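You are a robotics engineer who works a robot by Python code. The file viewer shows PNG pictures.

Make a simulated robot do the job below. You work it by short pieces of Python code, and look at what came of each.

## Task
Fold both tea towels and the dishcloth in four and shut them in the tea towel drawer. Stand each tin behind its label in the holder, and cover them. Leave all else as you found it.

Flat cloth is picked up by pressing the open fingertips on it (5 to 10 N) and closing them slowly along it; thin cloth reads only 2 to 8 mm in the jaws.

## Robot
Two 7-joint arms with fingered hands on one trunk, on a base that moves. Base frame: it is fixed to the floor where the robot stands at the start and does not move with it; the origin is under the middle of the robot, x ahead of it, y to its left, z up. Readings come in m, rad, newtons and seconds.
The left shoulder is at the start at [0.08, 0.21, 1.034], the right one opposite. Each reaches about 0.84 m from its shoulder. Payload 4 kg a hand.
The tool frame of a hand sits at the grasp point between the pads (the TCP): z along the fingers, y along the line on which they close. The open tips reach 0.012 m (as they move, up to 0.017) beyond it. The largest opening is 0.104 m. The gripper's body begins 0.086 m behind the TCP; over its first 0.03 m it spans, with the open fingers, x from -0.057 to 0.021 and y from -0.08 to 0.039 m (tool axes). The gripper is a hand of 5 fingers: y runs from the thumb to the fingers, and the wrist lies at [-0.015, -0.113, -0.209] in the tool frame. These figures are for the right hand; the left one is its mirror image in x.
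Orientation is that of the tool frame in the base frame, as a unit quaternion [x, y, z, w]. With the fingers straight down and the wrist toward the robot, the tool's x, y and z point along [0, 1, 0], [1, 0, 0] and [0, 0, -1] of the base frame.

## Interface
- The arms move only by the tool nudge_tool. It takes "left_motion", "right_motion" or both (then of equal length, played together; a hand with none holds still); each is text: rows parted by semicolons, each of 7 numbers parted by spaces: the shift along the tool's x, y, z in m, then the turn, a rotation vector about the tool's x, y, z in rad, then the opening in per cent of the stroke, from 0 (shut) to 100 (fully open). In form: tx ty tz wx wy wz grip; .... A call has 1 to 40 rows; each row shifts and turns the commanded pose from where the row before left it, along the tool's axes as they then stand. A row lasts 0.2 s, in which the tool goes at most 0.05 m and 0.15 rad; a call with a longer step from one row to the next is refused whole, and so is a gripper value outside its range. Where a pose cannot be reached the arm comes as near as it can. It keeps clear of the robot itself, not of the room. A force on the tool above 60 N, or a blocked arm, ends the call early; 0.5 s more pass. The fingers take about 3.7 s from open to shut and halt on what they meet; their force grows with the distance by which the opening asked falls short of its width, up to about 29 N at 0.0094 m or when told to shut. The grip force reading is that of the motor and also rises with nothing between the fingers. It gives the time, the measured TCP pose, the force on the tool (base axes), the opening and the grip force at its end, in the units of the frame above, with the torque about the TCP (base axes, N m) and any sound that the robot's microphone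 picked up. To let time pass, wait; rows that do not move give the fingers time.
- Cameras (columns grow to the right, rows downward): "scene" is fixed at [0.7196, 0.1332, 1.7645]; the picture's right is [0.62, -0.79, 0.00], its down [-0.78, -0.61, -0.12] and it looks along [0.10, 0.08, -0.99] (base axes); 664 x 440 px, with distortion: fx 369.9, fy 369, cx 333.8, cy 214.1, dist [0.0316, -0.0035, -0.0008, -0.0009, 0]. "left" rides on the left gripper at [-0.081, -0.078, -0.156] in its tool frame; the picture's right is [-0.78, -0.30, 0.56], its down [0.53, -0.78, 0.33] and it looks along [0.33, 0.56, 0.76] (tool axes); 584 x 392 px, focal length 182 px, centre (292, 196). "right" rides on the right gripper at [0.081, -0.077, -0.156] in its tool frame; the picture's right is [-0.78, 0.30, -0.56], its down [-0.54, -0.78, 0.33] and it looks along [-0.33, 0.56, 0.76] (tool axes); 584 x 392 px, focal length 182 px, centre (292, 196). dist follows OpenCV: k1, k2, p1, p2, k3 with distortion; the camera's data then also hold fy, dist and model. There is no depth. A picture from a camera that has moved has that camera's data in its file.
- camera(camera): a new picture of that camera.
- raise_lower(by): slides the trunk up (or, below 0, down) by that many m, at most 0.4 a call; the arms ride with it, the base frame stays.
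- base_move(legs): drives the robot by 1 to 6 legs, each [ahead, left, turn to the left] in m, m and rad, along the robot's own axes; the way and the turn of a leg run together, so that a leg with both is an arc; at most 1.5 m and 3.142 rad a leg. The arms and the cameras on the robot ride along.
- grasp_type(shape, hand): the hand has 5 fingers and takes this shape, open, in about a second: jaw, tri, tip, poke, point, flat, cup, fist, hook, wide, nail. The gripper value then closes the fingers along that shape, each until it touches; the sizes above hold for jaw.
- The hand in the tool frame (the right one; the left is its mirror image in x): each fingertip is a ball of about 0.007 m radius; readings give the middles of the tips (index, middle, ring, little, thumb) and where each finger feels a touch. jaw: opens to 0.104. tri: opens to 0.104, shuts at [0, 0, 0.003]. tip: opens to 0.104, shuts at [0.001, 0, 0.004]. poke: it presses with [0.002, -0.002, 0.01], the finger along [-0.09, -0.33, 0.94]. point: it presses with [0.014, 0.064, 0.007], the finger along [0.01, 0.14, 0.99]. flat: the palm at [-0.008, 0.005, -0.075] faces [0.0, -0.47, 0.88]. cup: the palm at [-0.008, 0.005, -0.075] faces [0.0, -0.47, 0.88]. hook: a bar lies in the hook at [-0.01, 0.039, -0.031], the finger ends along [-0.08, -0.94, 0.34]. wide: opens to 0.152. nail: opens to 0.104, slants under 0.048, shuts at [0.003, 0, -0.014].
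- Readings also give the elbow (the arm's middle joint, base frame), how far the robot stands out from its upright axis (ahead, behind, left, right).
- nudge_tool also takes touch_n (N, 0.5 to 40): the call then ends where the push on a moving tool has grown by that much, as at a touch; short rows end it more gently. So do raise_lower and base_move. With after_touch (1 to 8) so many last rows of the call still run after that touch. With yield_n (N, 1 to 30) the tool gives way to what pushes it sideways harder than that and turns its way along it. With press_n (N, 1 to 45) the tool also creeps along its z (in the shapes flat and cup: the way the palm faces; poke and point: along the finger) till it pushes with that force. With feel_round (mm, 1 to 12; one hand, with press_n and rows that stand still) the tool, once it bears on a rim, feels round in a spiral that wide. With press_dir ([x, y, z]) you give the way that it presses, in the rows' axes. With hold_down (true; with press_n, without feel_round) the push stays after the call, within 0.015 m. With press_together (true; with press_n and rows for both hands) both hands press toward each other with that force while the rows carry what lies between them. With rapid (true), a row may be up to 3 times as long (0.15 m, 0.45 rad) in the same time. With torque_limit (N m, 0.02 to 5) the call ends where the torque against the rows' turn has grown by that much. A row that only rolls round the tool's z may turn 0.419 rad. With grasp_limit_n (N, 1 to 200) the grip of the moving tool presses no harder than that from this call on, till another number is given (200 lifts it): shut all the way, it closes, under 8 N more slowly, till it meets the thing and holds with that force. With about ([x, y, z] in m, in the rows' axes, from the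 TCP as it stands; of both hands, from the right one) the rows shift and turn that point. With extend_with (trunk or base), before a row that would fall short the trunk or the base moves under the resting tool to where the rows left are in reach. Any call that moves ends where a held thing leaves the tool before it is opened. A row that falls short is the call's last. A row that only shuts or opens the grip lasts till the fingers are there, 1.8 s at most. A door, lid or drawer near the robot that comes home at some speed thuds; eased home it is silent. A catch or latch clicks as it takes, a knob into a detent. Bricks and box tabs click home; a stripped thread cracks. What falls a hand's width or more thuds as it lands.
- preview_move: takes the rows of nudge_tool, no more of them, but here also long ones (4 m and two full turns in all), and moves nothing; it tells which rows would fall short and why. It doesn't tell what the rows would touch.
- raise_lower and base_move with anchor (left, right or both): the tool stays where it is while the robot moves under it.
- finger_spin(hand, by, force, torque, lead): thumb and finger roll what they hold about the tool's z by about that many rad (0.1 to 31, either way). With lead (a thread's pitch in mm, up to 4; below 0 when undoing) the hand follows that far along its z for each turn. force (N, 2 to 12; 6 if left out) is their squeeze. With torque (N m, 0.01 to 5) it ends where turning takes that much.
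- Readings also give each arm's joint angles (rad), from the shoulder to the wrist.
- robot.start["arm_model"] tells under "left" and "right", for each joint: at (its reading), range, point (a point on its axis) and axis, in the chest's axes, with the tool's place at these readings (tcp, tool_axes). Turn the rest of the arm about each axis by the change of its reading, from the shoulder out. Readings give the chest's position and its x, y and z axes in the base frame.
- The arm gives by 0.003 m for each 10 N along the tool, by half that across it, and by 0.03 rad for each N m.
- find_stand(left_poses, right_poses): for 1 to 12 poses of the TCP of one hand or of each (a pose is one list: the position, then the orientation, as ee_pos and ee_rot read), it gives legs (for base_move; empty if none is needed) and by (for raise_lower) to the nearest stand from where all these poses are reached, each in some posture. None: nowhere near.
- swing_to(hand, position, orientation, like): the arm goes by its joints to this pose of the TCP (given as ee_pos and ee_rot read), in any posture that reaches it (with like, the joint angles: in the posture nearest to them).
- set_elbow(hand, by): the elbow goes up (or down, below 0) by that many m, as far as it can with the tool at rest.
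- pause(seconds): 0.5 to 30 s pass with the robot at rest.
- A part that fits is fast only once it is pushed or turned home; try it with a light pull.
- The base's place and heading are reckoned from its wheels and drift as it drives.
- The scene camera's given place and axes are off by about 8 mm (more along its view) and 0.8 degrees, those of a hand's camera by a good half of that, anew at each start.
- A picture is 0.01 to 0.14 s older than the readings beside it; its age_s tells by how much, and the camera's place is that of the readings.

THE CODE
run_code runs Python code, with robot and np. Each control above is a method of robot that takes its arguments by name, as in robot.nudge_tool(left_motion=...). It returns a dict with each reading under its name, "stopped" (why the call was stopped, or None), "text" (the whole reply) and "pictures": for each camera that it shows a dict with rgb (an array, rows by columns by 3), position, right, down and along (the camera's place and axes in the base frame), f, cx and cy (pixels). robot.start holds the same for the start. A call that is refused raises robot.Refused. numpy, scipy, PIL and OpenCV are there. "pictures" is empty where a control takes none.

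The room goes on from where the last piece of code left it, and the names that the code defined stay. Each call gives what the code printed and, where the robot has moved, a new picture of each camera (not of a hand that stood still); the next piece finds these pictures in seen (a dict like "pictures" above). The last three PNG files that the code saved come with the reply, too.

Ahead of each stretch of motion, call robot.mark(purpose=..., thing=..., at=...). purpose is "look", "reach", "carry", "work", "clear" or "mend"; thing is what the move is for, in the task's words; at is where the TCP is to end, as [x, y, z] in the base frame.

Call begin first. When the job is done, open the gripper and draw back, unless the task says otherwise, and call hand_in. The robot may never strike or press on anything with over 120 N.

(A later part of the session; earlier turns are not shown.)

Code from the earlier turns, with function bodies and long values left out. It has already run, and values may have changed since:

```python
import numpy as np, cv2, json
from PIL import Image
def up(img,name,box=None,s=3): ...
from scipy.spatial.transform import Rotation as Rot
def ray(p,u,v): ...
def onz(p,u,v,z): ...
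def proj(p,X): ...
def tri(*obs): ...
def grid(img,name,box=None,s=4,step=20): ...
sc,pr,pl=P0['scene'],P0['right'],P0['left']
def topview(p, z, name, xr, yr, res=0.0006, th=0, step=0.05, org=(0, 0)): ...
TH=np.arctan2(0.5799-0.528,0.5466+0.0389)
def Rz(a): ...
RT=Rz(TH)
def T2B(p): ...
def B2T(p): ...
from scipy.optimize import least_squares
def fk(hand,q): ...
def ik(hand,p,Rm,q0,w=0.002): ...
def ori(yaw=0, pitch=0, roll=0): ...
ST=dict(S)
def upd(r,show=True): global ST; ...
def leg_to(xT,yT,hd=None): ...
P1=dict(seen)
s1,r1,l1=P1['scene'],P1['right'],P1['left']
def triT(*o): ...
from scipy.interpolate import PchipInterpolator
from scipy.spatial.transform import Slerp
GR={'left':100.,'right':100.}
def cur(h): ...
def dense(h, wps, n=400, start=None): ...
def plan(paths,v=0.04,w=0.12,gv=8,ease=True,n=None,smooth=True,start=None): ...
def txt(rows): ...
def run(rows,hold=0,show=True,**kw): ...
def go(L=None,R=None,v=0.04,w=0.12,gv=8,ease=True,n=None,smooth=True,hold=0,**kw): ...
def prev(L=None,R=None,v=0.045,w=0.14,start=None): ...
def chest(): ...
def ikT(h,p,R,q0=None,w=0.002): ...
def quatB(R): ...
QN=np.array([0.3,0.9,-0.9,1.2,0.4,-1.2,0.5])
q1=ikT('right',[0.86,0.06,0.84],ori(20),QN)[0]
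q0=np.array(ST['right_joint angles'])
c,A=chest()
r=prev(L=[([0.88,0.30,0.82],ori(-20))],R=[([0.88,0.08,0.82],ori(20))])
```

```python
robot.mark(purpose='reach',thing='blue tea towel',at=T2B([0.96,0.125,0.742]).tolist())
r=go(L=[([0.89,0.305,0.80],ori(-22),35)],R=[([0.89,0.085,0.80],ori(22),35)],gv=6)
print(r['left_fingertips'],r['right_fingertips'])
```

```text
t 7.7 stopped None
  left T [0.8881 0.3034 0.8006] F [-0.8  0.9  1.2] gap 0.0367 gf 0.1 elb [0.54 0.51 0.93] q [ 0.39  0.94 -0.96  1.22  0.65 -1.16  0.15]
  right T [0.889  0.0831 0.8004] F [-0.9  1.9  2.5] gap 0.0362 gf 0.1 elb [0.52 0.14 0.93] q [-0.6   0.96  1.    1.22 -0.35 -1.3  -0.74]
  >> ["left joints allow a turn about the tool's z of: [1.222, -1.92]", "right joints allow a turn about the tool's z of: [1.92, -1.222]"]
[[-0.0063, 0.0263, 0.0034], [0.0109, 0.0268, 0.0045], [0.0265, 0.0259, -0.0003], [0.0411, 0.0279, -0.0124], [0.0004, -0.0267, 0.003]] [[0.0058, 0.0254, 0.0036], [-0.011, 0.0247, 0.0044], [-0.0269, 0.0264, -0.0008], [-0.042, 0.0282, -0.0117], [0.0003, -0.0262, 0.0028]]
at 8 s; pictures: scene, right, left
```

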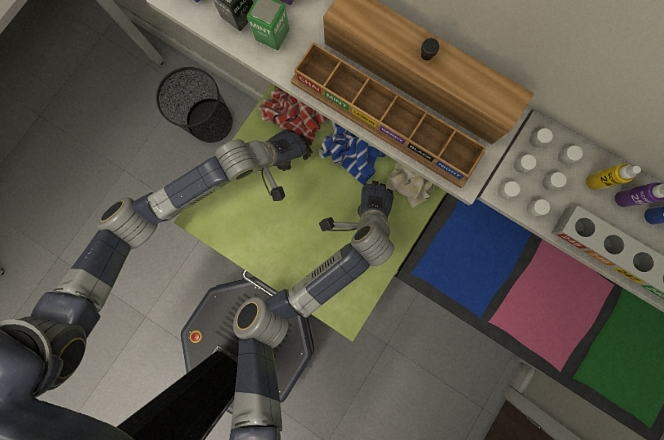

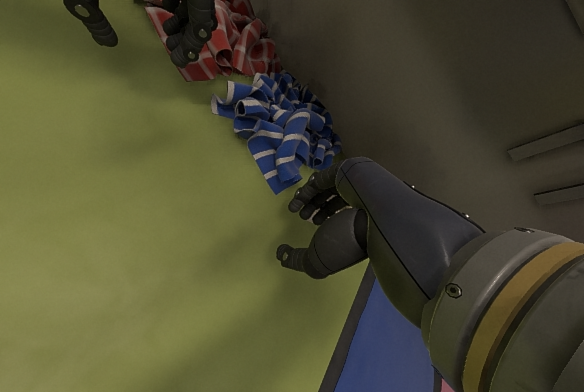

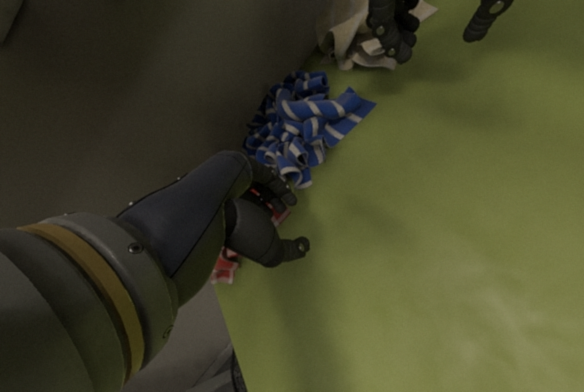

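```python
P2=dict(seen);s2,r2,l2=P2['scene'],P2['right'],P2['left']
grid(r2['rgb'],'a.png',(190,60,360,280),7,10)
grid(l2['rgb'],'b.png',(230,60,400,280),7,10)
def tipsB(h,st=None):
    st=st or ST
    return np.array(st[h+'_ee_pos'])+np.array(st[h+'_fingertips'])@Rot.from_quat(st[h+'_ee_rot']).as_matrix().T
for h in('left','right'):
    for nm,p in(('r',r2),('l',l2)): print(h,nm,proj(p,tipsB(h)).round(1).tolist())
ST2=dict(ST)
```

```text
left r [[180.0, 60.2], [176.0, 47.7], [171.4, 30.5], [170.5, 7.0], [105.2, 35.2]]
left l [[292.4, 206.8], [281.3, 214.4], [268.9, 220.7], [252.3, 223.0], [303.1, 254.5]]
right r [[293.1, 207.1], [303.8, 215.3], [317.1, 219.8], [333.3, 222.7], [282.3, 252.8]]
right l [[406.8, 61.5], [412.0, 48.6], [413.9, 31.8], [415.2, 9.3], [479.4, 38.1]]
at 8 s; pictures: a.png, b.png
```

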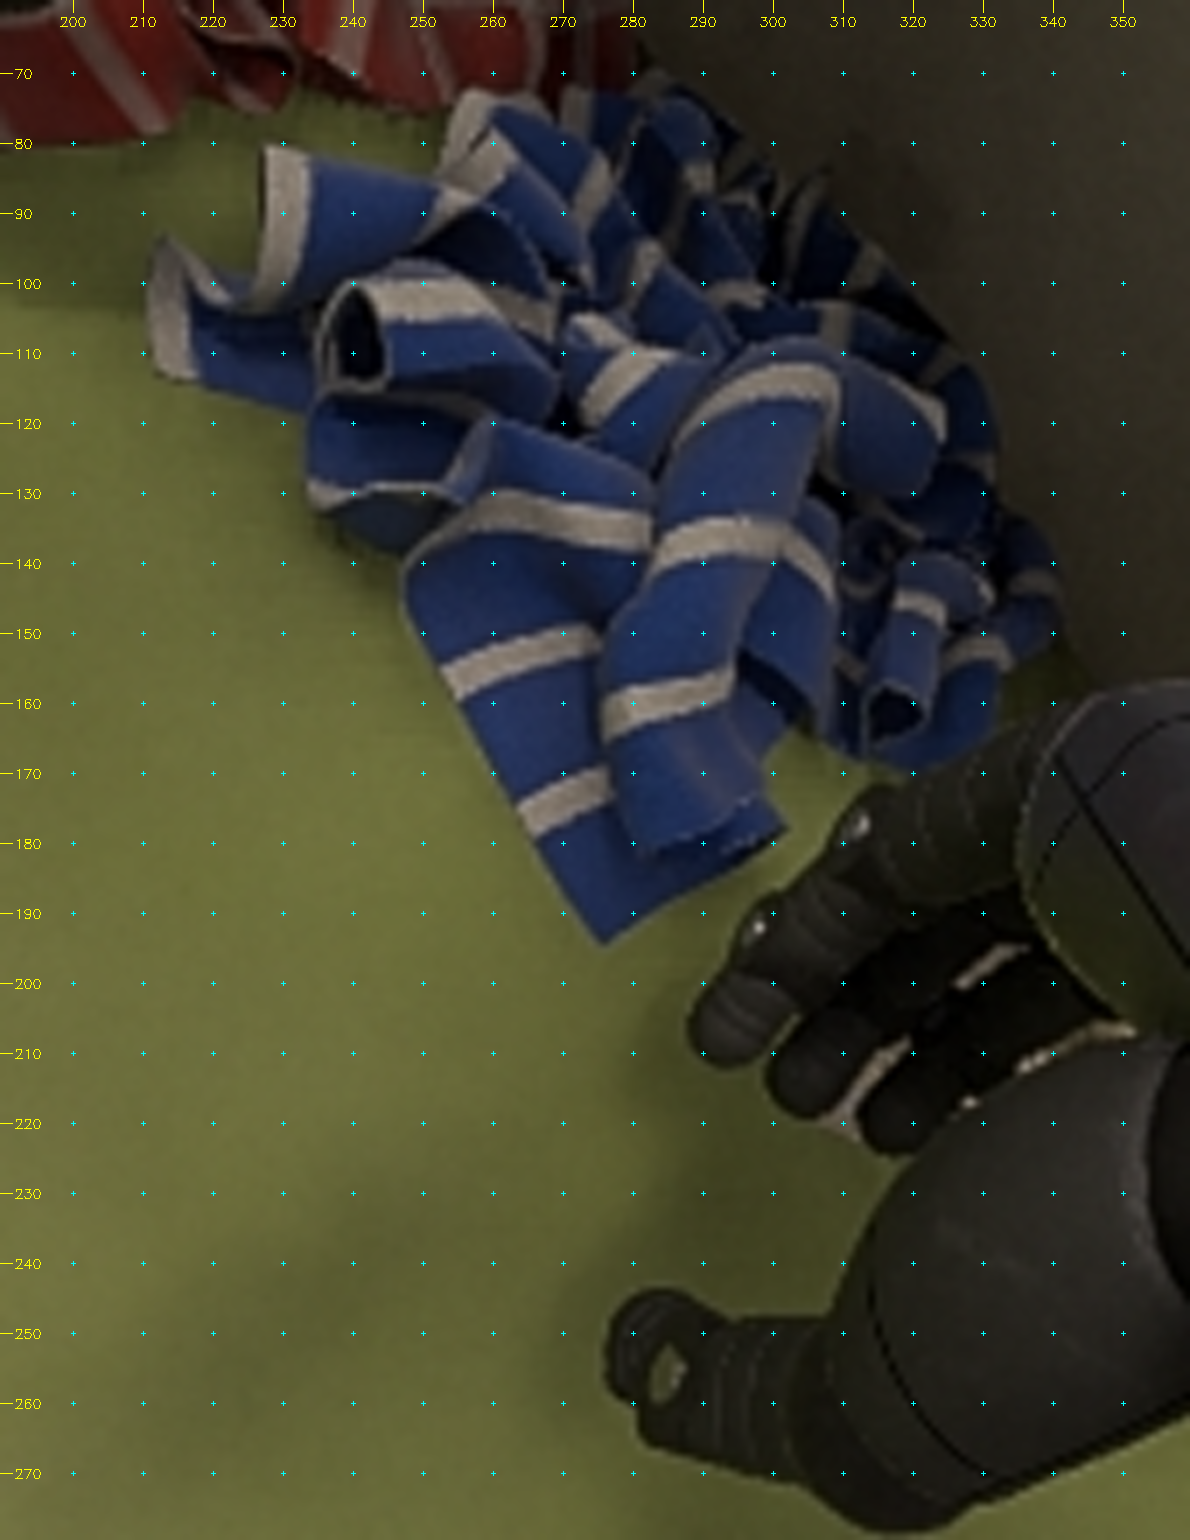

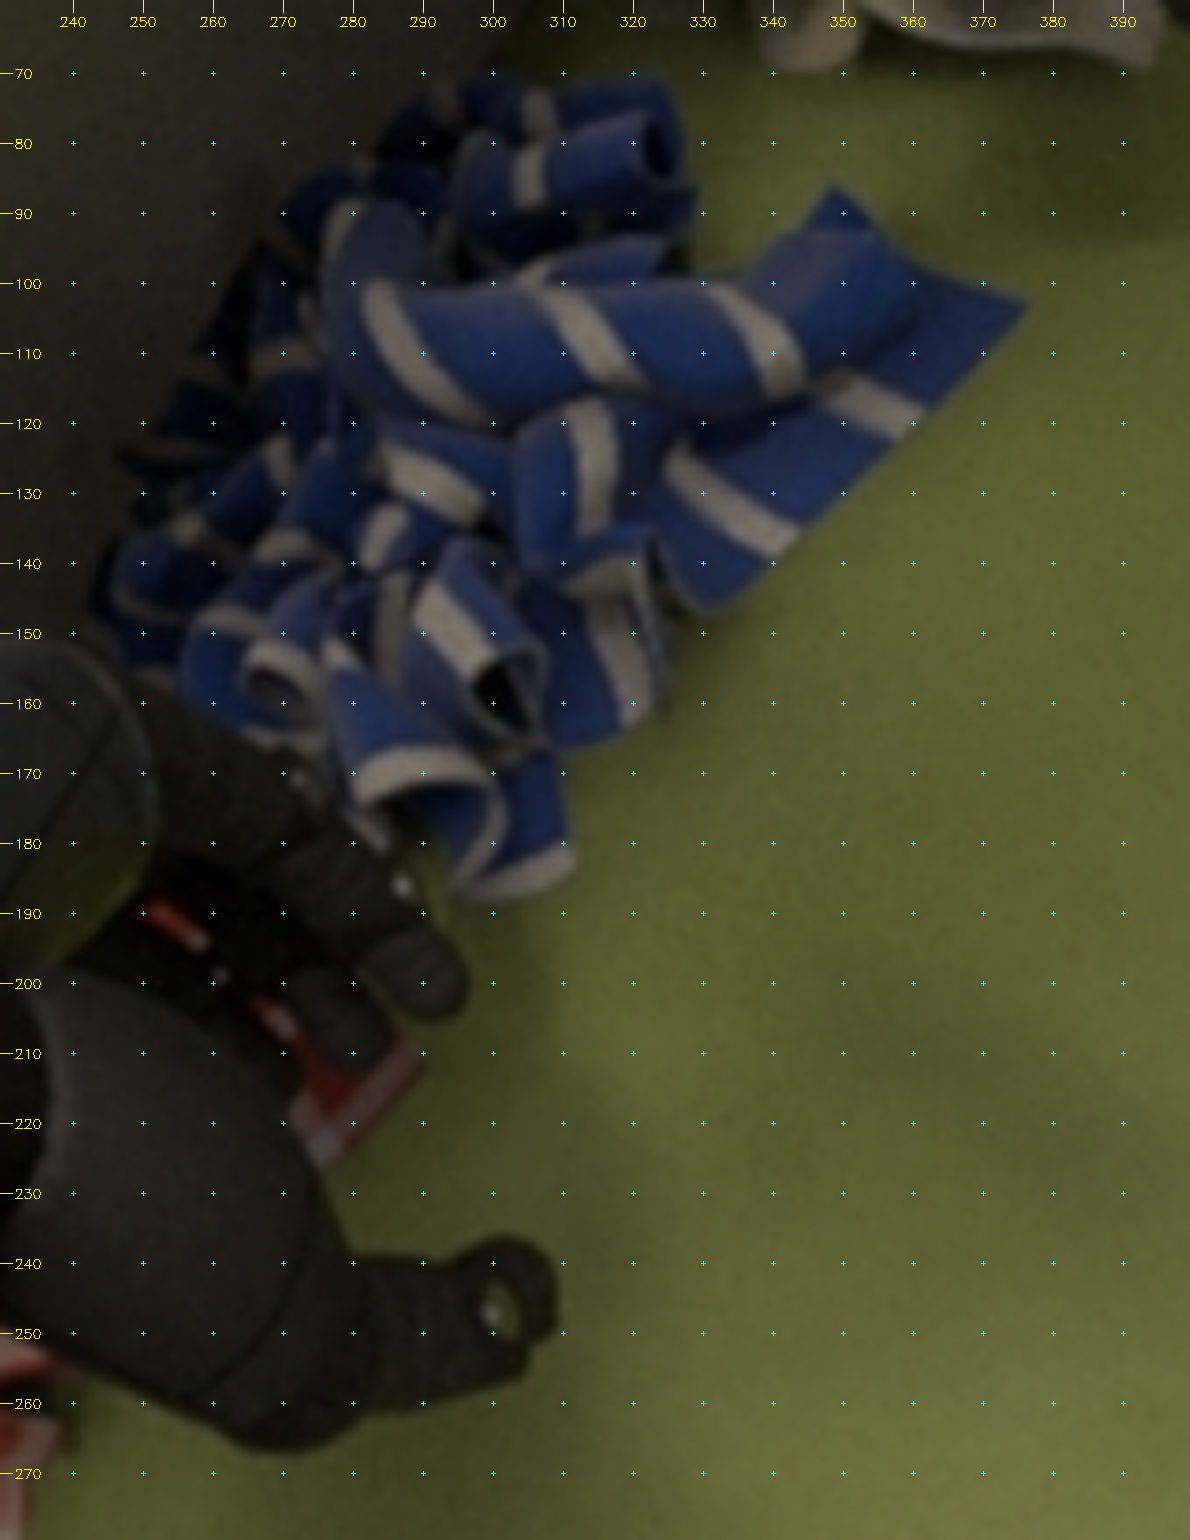

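```python
grid(r2['rgb'],'a.png',(70,0,230,100),9,10)
grid(l2['rgb'],'b.png',(340,0,500,100),9,10)
grid(s2['rgb'],'c.png',(240,120,420,250),8,10)
def campos(h,st=None):
    st=st or ST
    return np.array(st[h+'_ee_pos'])+Rot.from_quat(st[h+'_ee_rot']).as_matrix()@np.array([0.081 if h=='right' else -0.081,-0.077,-0.156])
print(proj(s2,campos('left')),proj(s2,campos('right')))
```

```text
[[276.8927 191.3104]] [[325.1634 221.8572]]
at 8 s; pictures: a.png, b.png, c.png
```

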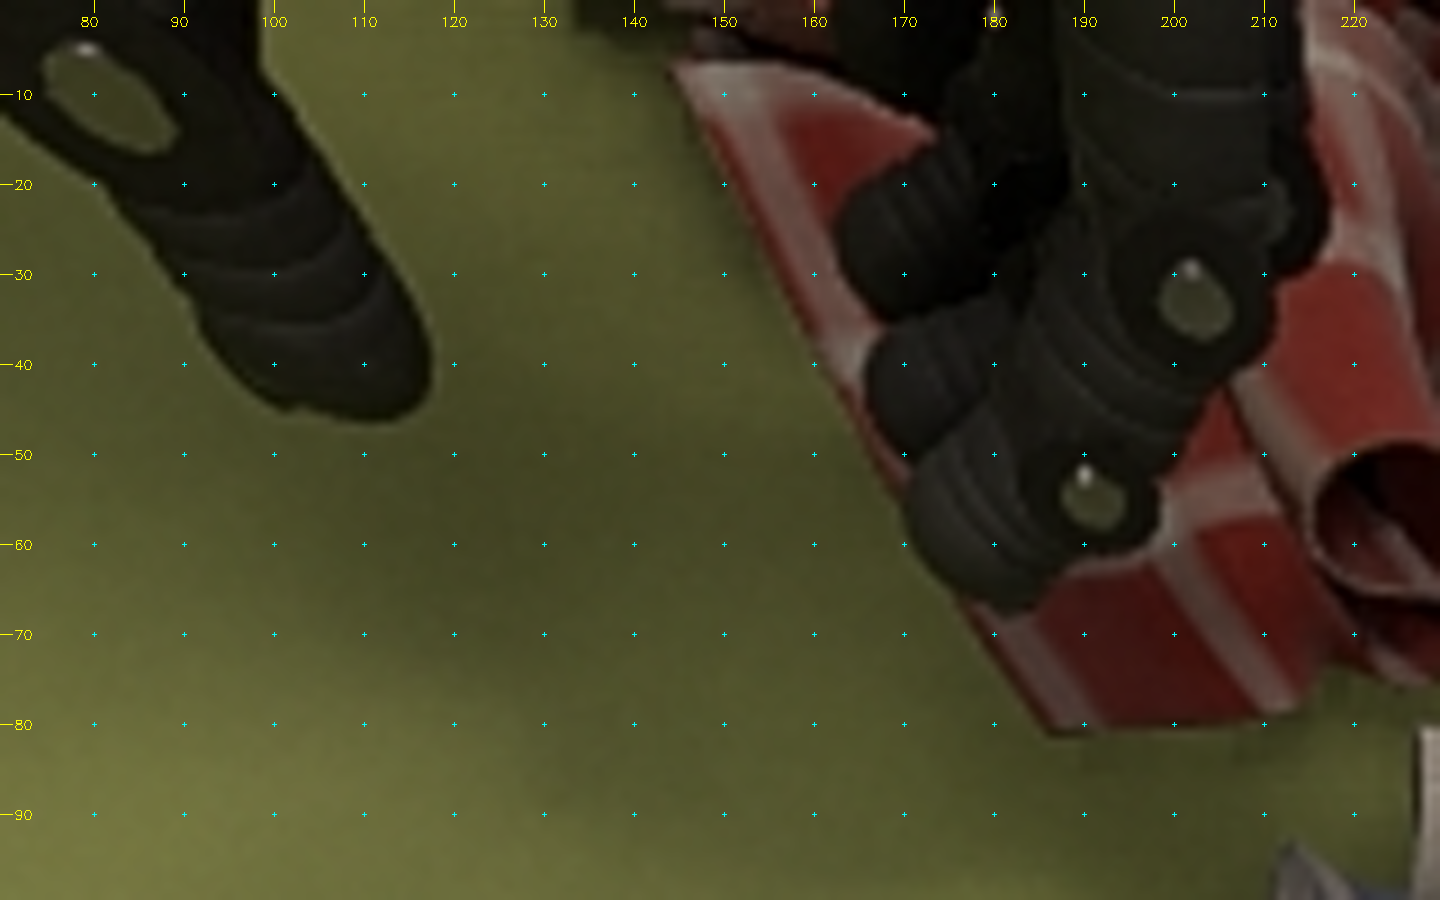

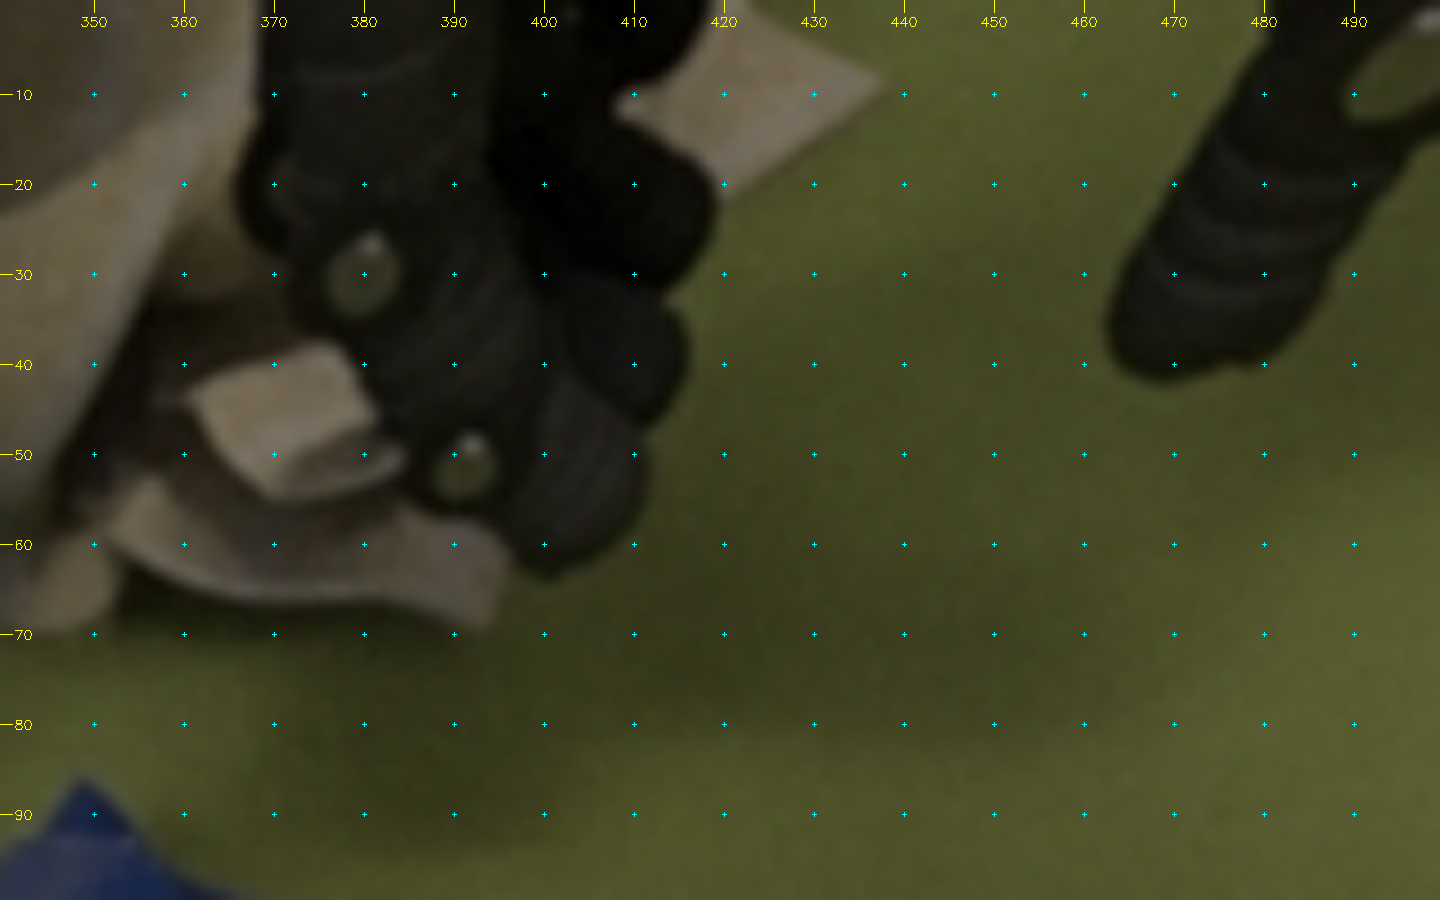

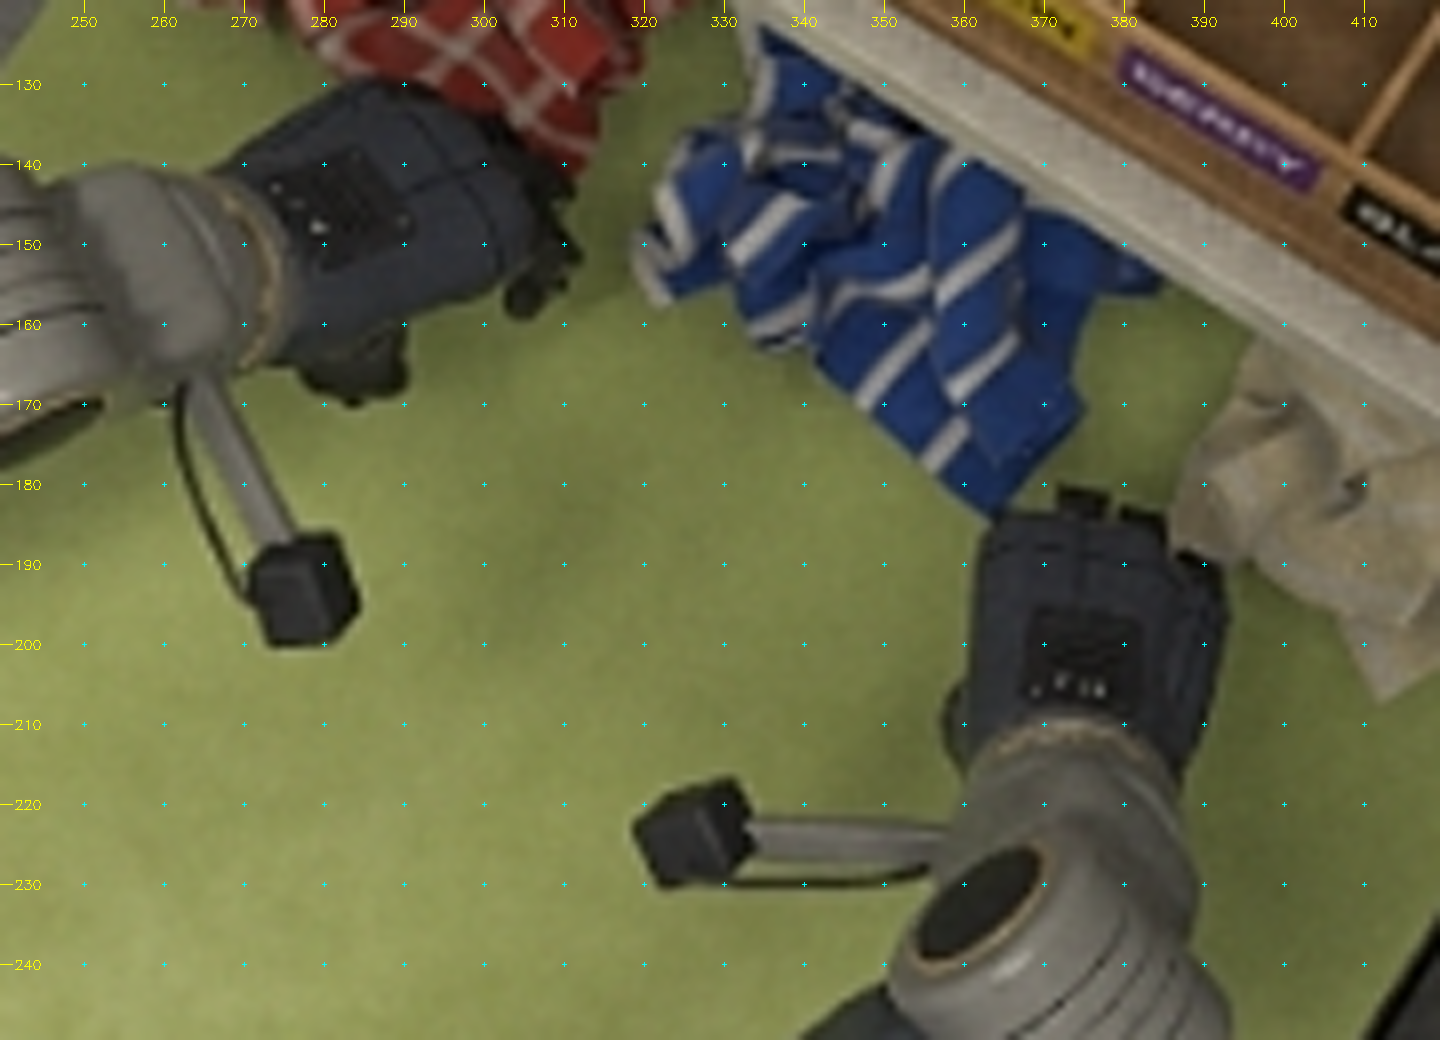

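```python
CAL={k:np.zeros(6) for k in('scene','left','right')}
def fix(p,name,c=None,drift=None):
    c=CAL[name] if c is None else c
    M=np.c_[p['right'],p['down'],p['along']];u,_,vt=np.linalg.svd(M);M=u@vt
    pos=np.array(p['position'])+M@c[:3];M=M@Rot.from_rotvec(c[3:6]).as_matrix()
    if drift is not None:
        D=Rz(drift[2]);pos=D@pos+np.r_[drift[:2],0];M=D@M
    q=dict(p);q.update(position=pos,right=M[:,0],down=M[:,1],along=M[:,2]);return q
grid(l1['rgb'],'a.png',(370,130,584,260),7,10)
grid(r1['rgb'],'b.png',(110,280,350,392),6,10)
PIC={'s':(s1,'scene',1),'r0':(pr,'right',0),'l0':(pl,'left',0),'r1':(r1,'right',1),'l1':(l1,'left',1),'r2':(r2,'right',1),'l2':(l2,'left',1)}
OB={
'bFR':[('s',364,184.7),('r0',266.5,28),('r1',307,169),('r2',275.9,194.6),('l2',376.5,103.3)],
'bFL':[('s',322,158),('r1',266,135),('r2',211.8,113.3),('l2',311.7,183.5)],
'bK':[('s',375.2,170.7),('r1',316.5,155.5),('r2',302.2,177.8),('l2',348.8,85.6)],
'rFR':[('s',305.5,148.6),('l0',240,60),('r1',246.3,121.3),('l1',374,27),('r2',185.6,81.6),('l2',290.5,212.3)],
'rFL':[('s',261.7,120),('r1',184,71.5),('l1',314,81)],
'dFR':[('s',412.5,207.2),('r0',312,67.3),('l2',437.8,8.8)],
'dFL':[('s',382.3,191),('r0',284.3,42.7),('l2',393.7,69.6)],
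'tFR':[('s',352.3,341),('r0',297,180),('r1',337,366)],
'tFL':[('s',173.3,222),('l1',389,227)],
'labUL':[('r0',60.5,52.5),('l0',304,130)],'labUR':[('r0',177.3,122),('l0',372.5,67)],'labLR':[('r0',176,132.5),('l0',376,80)],
'shL':[('s',146.5,1.5),('l0',20,66),('l1',96.5,12)],
}
tl,trr=tipsB('left',ST2),tipsB('right',ST2)
KN=[('r2',tl[0],177.5,58,2),('r2',tl[1],172.5,43,2.5),('r2',tl[2],169.5,27,2.5),('r2',tl[4],107.5,36.5,2.5),
    ('l2',trr[0],404,54,2),('l2',trr[1],409,39,2.5),('l2',trr[2],411.5,23.5,2.5),('l2',trr[4],472.5,33,2.5),
    ('r2',trr[0],293.5,206.5,1),('r2',trr[1],304.5,214,1),('r2',trr[2],317.5,219,1),('r2',trr[4],282.7,250.5,2),
    ('l2',tl[0],291,199.7,1),('l2',tl[1],280,207,1),('l2',tl[4],302.5,243,2),
    ('s',campos('left',ST2),277.3,193.3,1.5),('s',campos('right',ST2),326.3,223.5,1.5)]
def BA(PIC,OB,KN,plane=('tFR','tFL'),zt=None,nep=1,verbose=True):
    names=list(OB);X0=[tri(*[(fix(PIC[k][0],PIC[k][1]),u,v) for k,u,v in OB[n]])[0] for n in names]
    eps=sorted({e for _,_,e in PIC.values() if e!=1})
    def unpack(x):
        C={'scene':x[:6],'left':x[6:12],'right':x[12:18]};Dr={e:x[18+3*i:21+3*i] for i,e in enumerate(eps)}
        return C,Dr,x[18+3*len(eps):].reshape(-1,3)
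    def f(x,lab=None):
        C,Dr,X=unpack(x);cams={k:fix(p,n,C[n],Dr.get(e)) for k,(p,n,e) in PIC.items()};res=[]
        for n,P in zip(names,X):
            for k,u,v in OB[n]:
                e=proj(cams[k],P)[0]-[u,v];res+=list(e/0.6)
                if lab is not None and np.linalg.norm(e)>1.2: print(n,k,e.round(1))
        for k,P,u,v,sg in KN:
            e=proj(cams[k],P)[0]-[u,v];res+=list(e/sg)
            if lab is not None: print('kn',k,e.round(1),end='; ')
        res+=list(C['scene']/np.r_[.007,.007,.012,[.01]*3])+list(C['left']/np.r_[[.004]*3,[.006]*3])+list(C['right']/np.r_[[.004]*3,[.006]*3])
        for e in eps: res+=list(Dr[e]/[.01,.01,.01])
        zz=[X[names.index(n)][2] for n in plane];z0=zt if zt else np.mean(zz)
        res+=[(z-z0)/0.0007 for z in zz]
        return np.array(res)
    x0=np.r_[CAL['scene'],CAL['left'],CAL['right'],np.zeros(3*len(eps)),np.ravel(X0)]
    r=least_squares(f,x0,loss='soft_l1',f_scale=2,x_scale=0.01);C,Dr,X=unpack(r.x)
    if verbose:
        f(r.x,1);print();print(C,Dr)
        for n,P in zip(names,X): print(n,B2T(P))
    return C,Dr,dict(zip(names,X))
C,Dr,X=BA(PIC,OB,KN)
```

```text
kn r2 [0.7 0.7]; kn r2 [1.6 3.1]; kn r2 [-0.2  1.8]; kn r2 [-5.3 -3.1]; kn l2 [0.1 0.3]; kn l2 [0.4 2.4]; kn l2 [-0.2  1. ]; kn l2 [ 3.1 -2.9]; kn r2 [-0.1 -0.4]; kn r2 [-0.4  0.3]; kn r2 [ 0.1 -0.2]; kn r2 [0.1 1.6]; kn l2 [-0.1 -0.2]; kn l2 [0.1 0.1]; kn l2 [-1.2  2.4]; kn s [ 2.8 -1.9]; kn s [ 2.4 -2.1]; 
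{'scene': array([ 0.0006, -0.0044,  0.0006, -0.007 , -0.0099,  0.012 ]), 'left': array([ 0.0017,  0.0056, -0.003 , -0.0123, -0.0001,  0.0022]), 'right': array([-0.0004,  0.0008,  0.0013, -0.0017,  0.0012,  0.0068])} {0: array([ 0.0025,  0.0007, -0.0009])}
bFR [0.942  0.1175 0.7405]
bFL [0.9427 0.2585 0.7419]
bK [0.9899 0.1121 0.7568]
rFR [0.9424 0.3118 0.7396]
rFL [0.9464 0.4649 0.7389]
dFR [ 0.9599 -0.0308  0.7397]
dFL [0.9546 0.0645 0.7399]
tFR [ 0.5635 -0.0797  0.7434]
tFL [0.5707 0.5079 0.7434]
labUL [0.5722 0.288  0.6973]
labUR [0.5715 0.1386 0.6972]
labLR [0.5706 0.1383 0.6703]
shL [0.9629 0.6787 1.0556]
at 8 s; pictures: a.png, b.png
```

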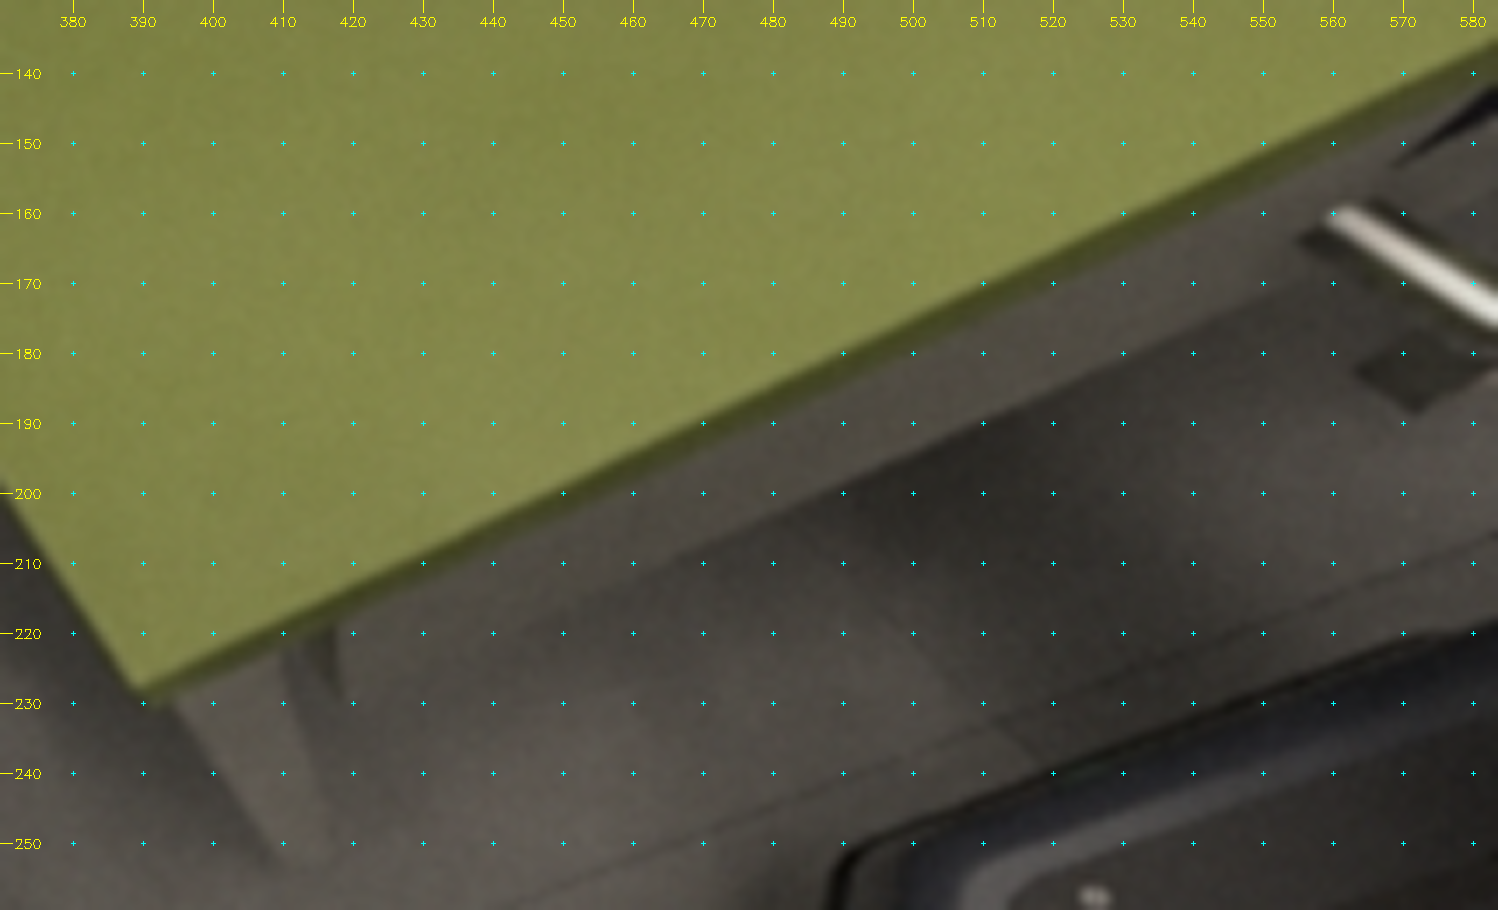

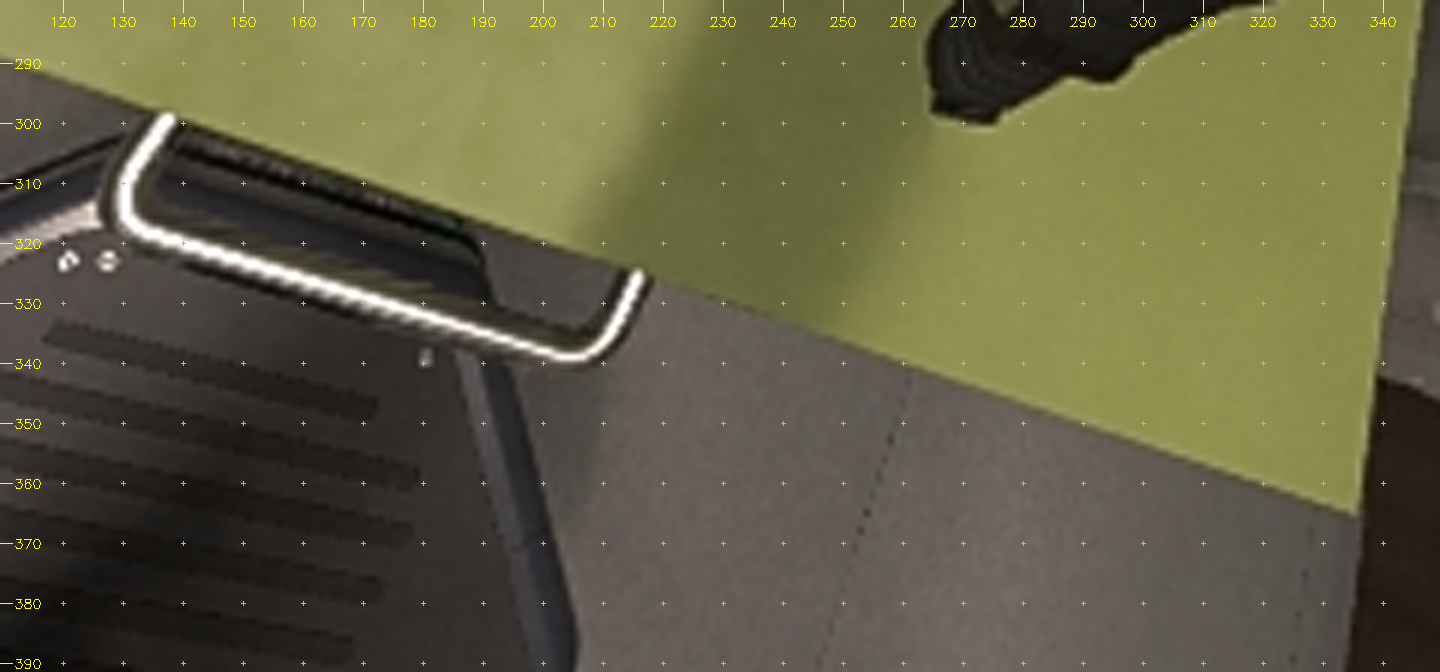

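```python
CAL=C
def pic(name,src=None): return fix((src or seen)[name],name)
r=upd(robot.grasp_type(shape='tip',hand='left'),False);r=upd(robot.grasp_type(shape='tip',hand='right'),False)
print(r['left_fingertips'],r['right_fingertips'],r['left_finger_gap'])
GR={'left':100.,'right':100.}
RL,RR=ori(-12),ori(30)
iL,iR=np.array([0.960,0.257,0]),np.array([0.956,0.133,0])
pL=iL-RL@np.array([0,0.024,0]);pR=iR-RR@np.array([0,0.024,0]);print(pL,pR)
r=go(L=[(pL+[-0.012,0.005,0.79],RL,55),(pL+[-0.003,0,0.768],RL,32)],R=[(pR+[-0.012,-0.005,0.79],RR,55),(pR+[-0.003,0,0.768],RR,32)],gv=6)
print(r['left_fingertips'],r['right_fingertips'])
```

```text
[[0.0006, 0.0581, 0.0021], [0.0084, -0.0041, -0.0469], [0.0247, -0.0067, -0.0555], [0.0361, -0.009, -0.061], [-0.0006, -0.0591, 0.0025]] [[-0.0001, 0.0586, 0.0018], [-0.0084, -0.0042, -0.0433], [-0.0239, -0.0072, -0.0507], [-0.0374, -0.0079, -0.056], [0.0004, -0.0586, 0.0019]] 0.0922
[0.9365 0.262  0.    ] [0.9352 0.121  0.    ]
t 13.6 stopped None
  left T [0.9337 0.2619 0.7683] F [-1.6 -0.6  1.1] gap 0.0345 gf 0.0 elb [0.57 0.46 0.94] q [ 0.15  1.01 -0.92  0.9   0.52 -1.02  0.36]
  right T [0.9317 0.1212 0.7681] F [0.3 2.8 1.1] gap 0.0325 gf 0.1 elb [0.55 0.12 0.95] q [-0.48  1.03  0.95  0.86 -0.32 -1.13 -0.79]
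  >> ["left joints allow a turn about the tool's z of: [1.047, -1.222]", "right joints allow a turn about the tool's z of: [1.571, -0.698]"]
[[0.0001, 0.0228, 0.0046], [0.0084, -0.0041, -0.0469], [0.0247, -0.0067, -0.0555], [0.0363, -0.0089, -0.0623], [-0.0003, -0.0249, 0.0035]] [[0.0006, 0.0238, 0.0046], [-0.0082, -0.0039, -0.0472], [-0.0255, -0.0073, -0.0551], [-0.0373, -0.0072, -0.0611], [0.0002, -0.0245, 0.003]]
at 14 s; pictures: scene, right, left
```

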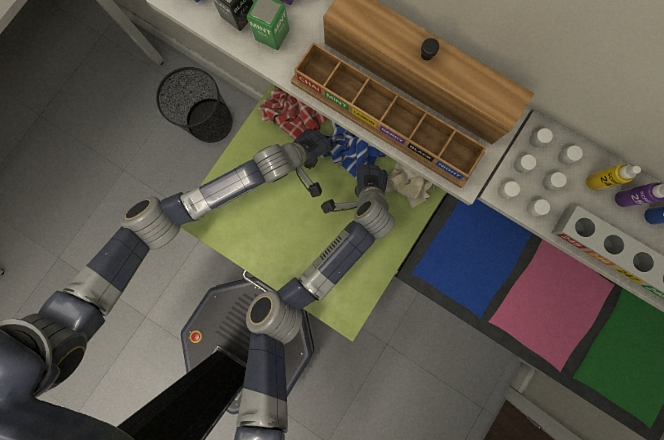

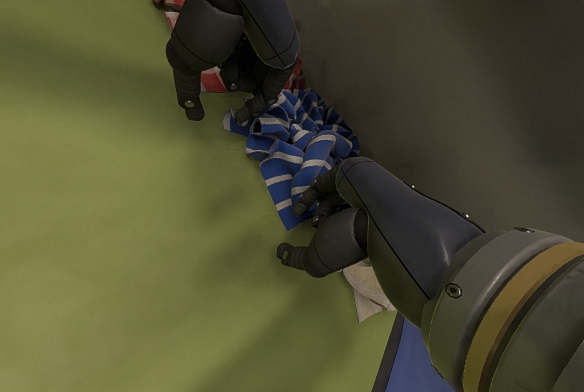

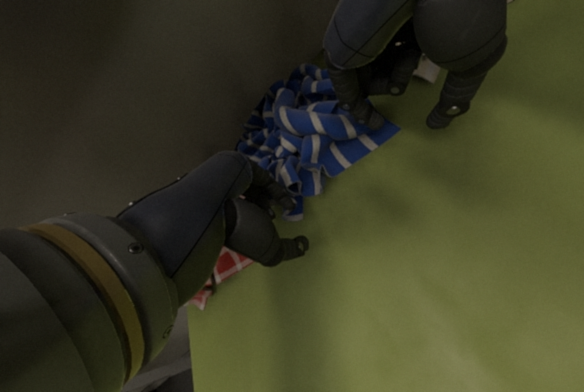

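```python
r=go(L=[(pL+[0,0,0.745],RL)],R=[(pR+[0,0,0.745],RR)],v=0.005,ease=False,touch_n=5)
print(r['text'])
def zoom2(names=('right','left'),s=4):
    ims=[]
    for n in names:
        ims.append(cv2.resize(seen[n]['rgb'][90:300,192:392],None,fx=s,fy=s,interpolation=cv2.INTER_CUBIC))
    im=np.hstack(ims);im=(255*(im/255.)**0.7).astype(np.uint8);Image.fromarray(im).save('z.png')
```

```text
t 15.2 stopped stopped in row 5 (right hand): the force on the tool changed by as much as was asked; the commanded pose now lies on the row's line, as far along as the tool got
  left T [0.9357 0.2617 0.7535] F [-1.9  0.1  2.8] gap 0.0325 gf 0.0 elb [0.57 0.46 0.94] q [ 0.13  1.   -0.92  0.86  0.51 -0.98  0.37]
  right T [0.935  0.1211 0.7531] F [-1.   1.5  2.5] gap 0.033 gf 0.1 elb [0.55 0.11 0.95] q [-0.45  1.02  0.94  0.8  -0.31 -1.09 -0.8 ]
  >> ["left joints allow a turn about the tool's z of: [0.873, -1.047]", "right joints allow a turn about the tool's z of: [1.571, -0.698]", "stopped in row 5 (right hand): the force on the tool changed by as much as was asked; the commanded pose now lies on the row's line, as far along as the tool got"]
t: 15.2
left_ee_pos: [0.9089, 0.3433, 0.7535]
left_ee_rot: [0.748, 0.663, 0.001, 0.0]
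left_wrist_force: [-1.9, -0.1, 2.8]
left_torque: [0.02, 0.06, 0.07]
left_finger_gap: 0.0325
left_finger_force: 0.0
left_shape: tip
left_fingertips: [[0.0001, 0.0228, 0.0046], [0.0084, -0.0041, -0.0469], [0.0247, -0.0067, -0.0555], [0.0363, -0.0089, -0.0623], [-0.0003, -0.0249, 0.0035]]
left_joint angles: [0.131, 0.997, -0.922, 0.857, 0.51, -0.983, 0.368]
left_elbow: [0.527, 0.506, 0.941]
right_ee_pos: [0.9207, 0.2032, 0.7531]
right_ee_rot: [0.46, 0.888, 0.0, 0.002]
right_wrist_force: [-1.1, 1.4, 2.5]
right_torque: [-0.32, -0.02, -0.11]
right_finger_gap: 0.033
right_finger_force: 0.1
right_shape: tip
right_fingertips: [[0.0001, 0.0246, 0.0038], [-0.0082, -0.0039, -0.0472], [-0.0255, -0.0073, -0.0551], [-0.0357, -0.0082, -0.0612], [0.0002, -0.0245, 0.003]]
right_joint angles: [-0.454, 1.025, 0.939, 0.803, -0.314, -1.086, -0.803]
right_elbow: [0.535, 0.162, 0.949]
left joints allow a turn about the tool's z of: [0.873, -1.047]
right joints allow a turn about the tool's z of: [1.571, -0.698]
trunk travel left (down, up): [-0.49, 0.35]
robot x, y, heading: [0.2295, 0.2203, 0.094]
stands out: [0.74, 0.27, 0.34, 0.3]
chest position: [0.2341, 0.2212, 1.1144]
chest axes: [[0.996, 0.0897, -0.0031], [-0.0897, 0.996, -0.0003], [0.0031, 0.0006, 1.0]]
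stopped in row 5 (right hand): the force on the tool changed by as much as was asked; the commanded pose now lies on the row's line, as far along as the tool got
at 15 s; pictures: scene, right, left
```

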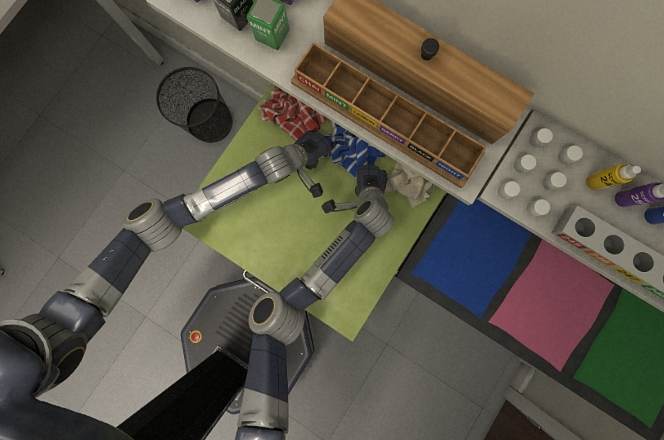

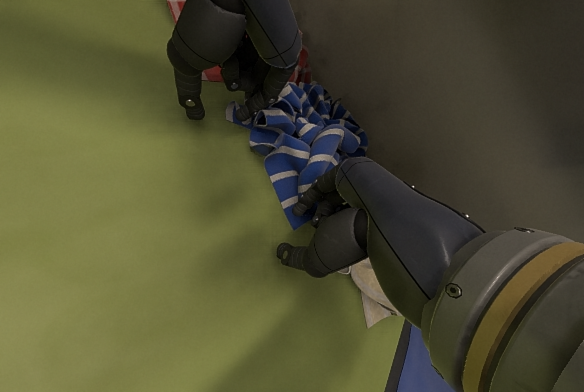

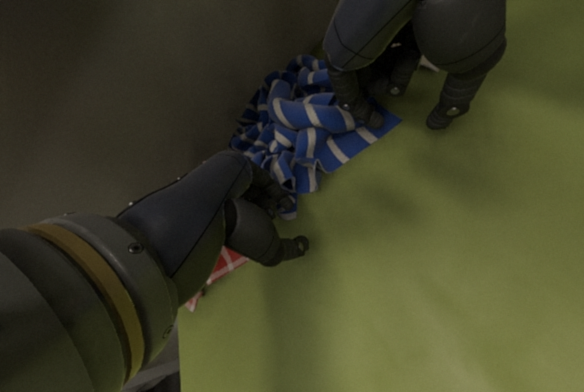

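```python
def pinch(hands,press=6,pre=2,step=4,post=3,shift=None,**kw):
    n=int(np.ceil(max(GR[h] for h in hands)/step));rows={}
    for h in hands:
        g=np.linspace(GR[h],0,n+1)[1:];sh=np.zeros(3) if not shift or h not in shift else np.array(shift[h])/n
        rows[h]=[np.r_[np.zeros(6),GR[h]]]*pre+[np.r_[sh,np.zeros(3),x] for x in g]+[np.zeros(7)]*post
    return run(rows,press_n=press,**kw)
robot.mark(purpose='reach',thing='blue tea towel',at=T2B([0.935,0.121,0.751]).tolist())
r=pinch(['left','right'])
print(r['left_fingertips'],r['right_fingertips']);print([l for l in r['text'].split('\n') if 'touch' in l])
zoom2()
```

```text
t 19.7 stopped stopped in row 10 (left hand): the held thing left the tool; the commanded pose is now the measured one
  left T [0.9353 0.2604 0.75  ] F [-1.1 -0.7  3.9] gap 0.0 gf 1.9 elb [0.57 0.46 0.94] q [ 0.13  0.99 -0.92  0.85  0.52 -0.97  0.36]
  right T [0.9347 0.1207 0.7504] F [-0.4  1.1  1.9] gap 0.0043 gf 29.2 elb [0.55 0.11 0.95] q [-0.45  1.02  0.94  0.8  -0.31 -1.08 -0.8 ]
  >> ["left joints allow a turn about the tool's z of: [0.873, -1.047]", "right joints allow a turn about the tool's z of: [1.571, -0.698]", 'stopped in row 10 (left hand): the held thing left the tool; the commanded pose is now the measured one']
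[[-0.0032, -0.0014, 0.0026], [0.0093, -0.0049, -0.0481], [0.0242, -0.0072, -0.0557], [0.0362, -0.0086, -0.062], [0.0075, 0.002, -0.0003]] [[0.0047, -0.0103, -0.0054], [-0.0085, -0.002, -0.0588], [-0.0249, -0.0046, -0.0666], [-0.0376, -0.0065, -0.0708], [-0.007, 0.007, -0.0039]]
[]
at 20 s; pictures: scene, right, left, z.png
```

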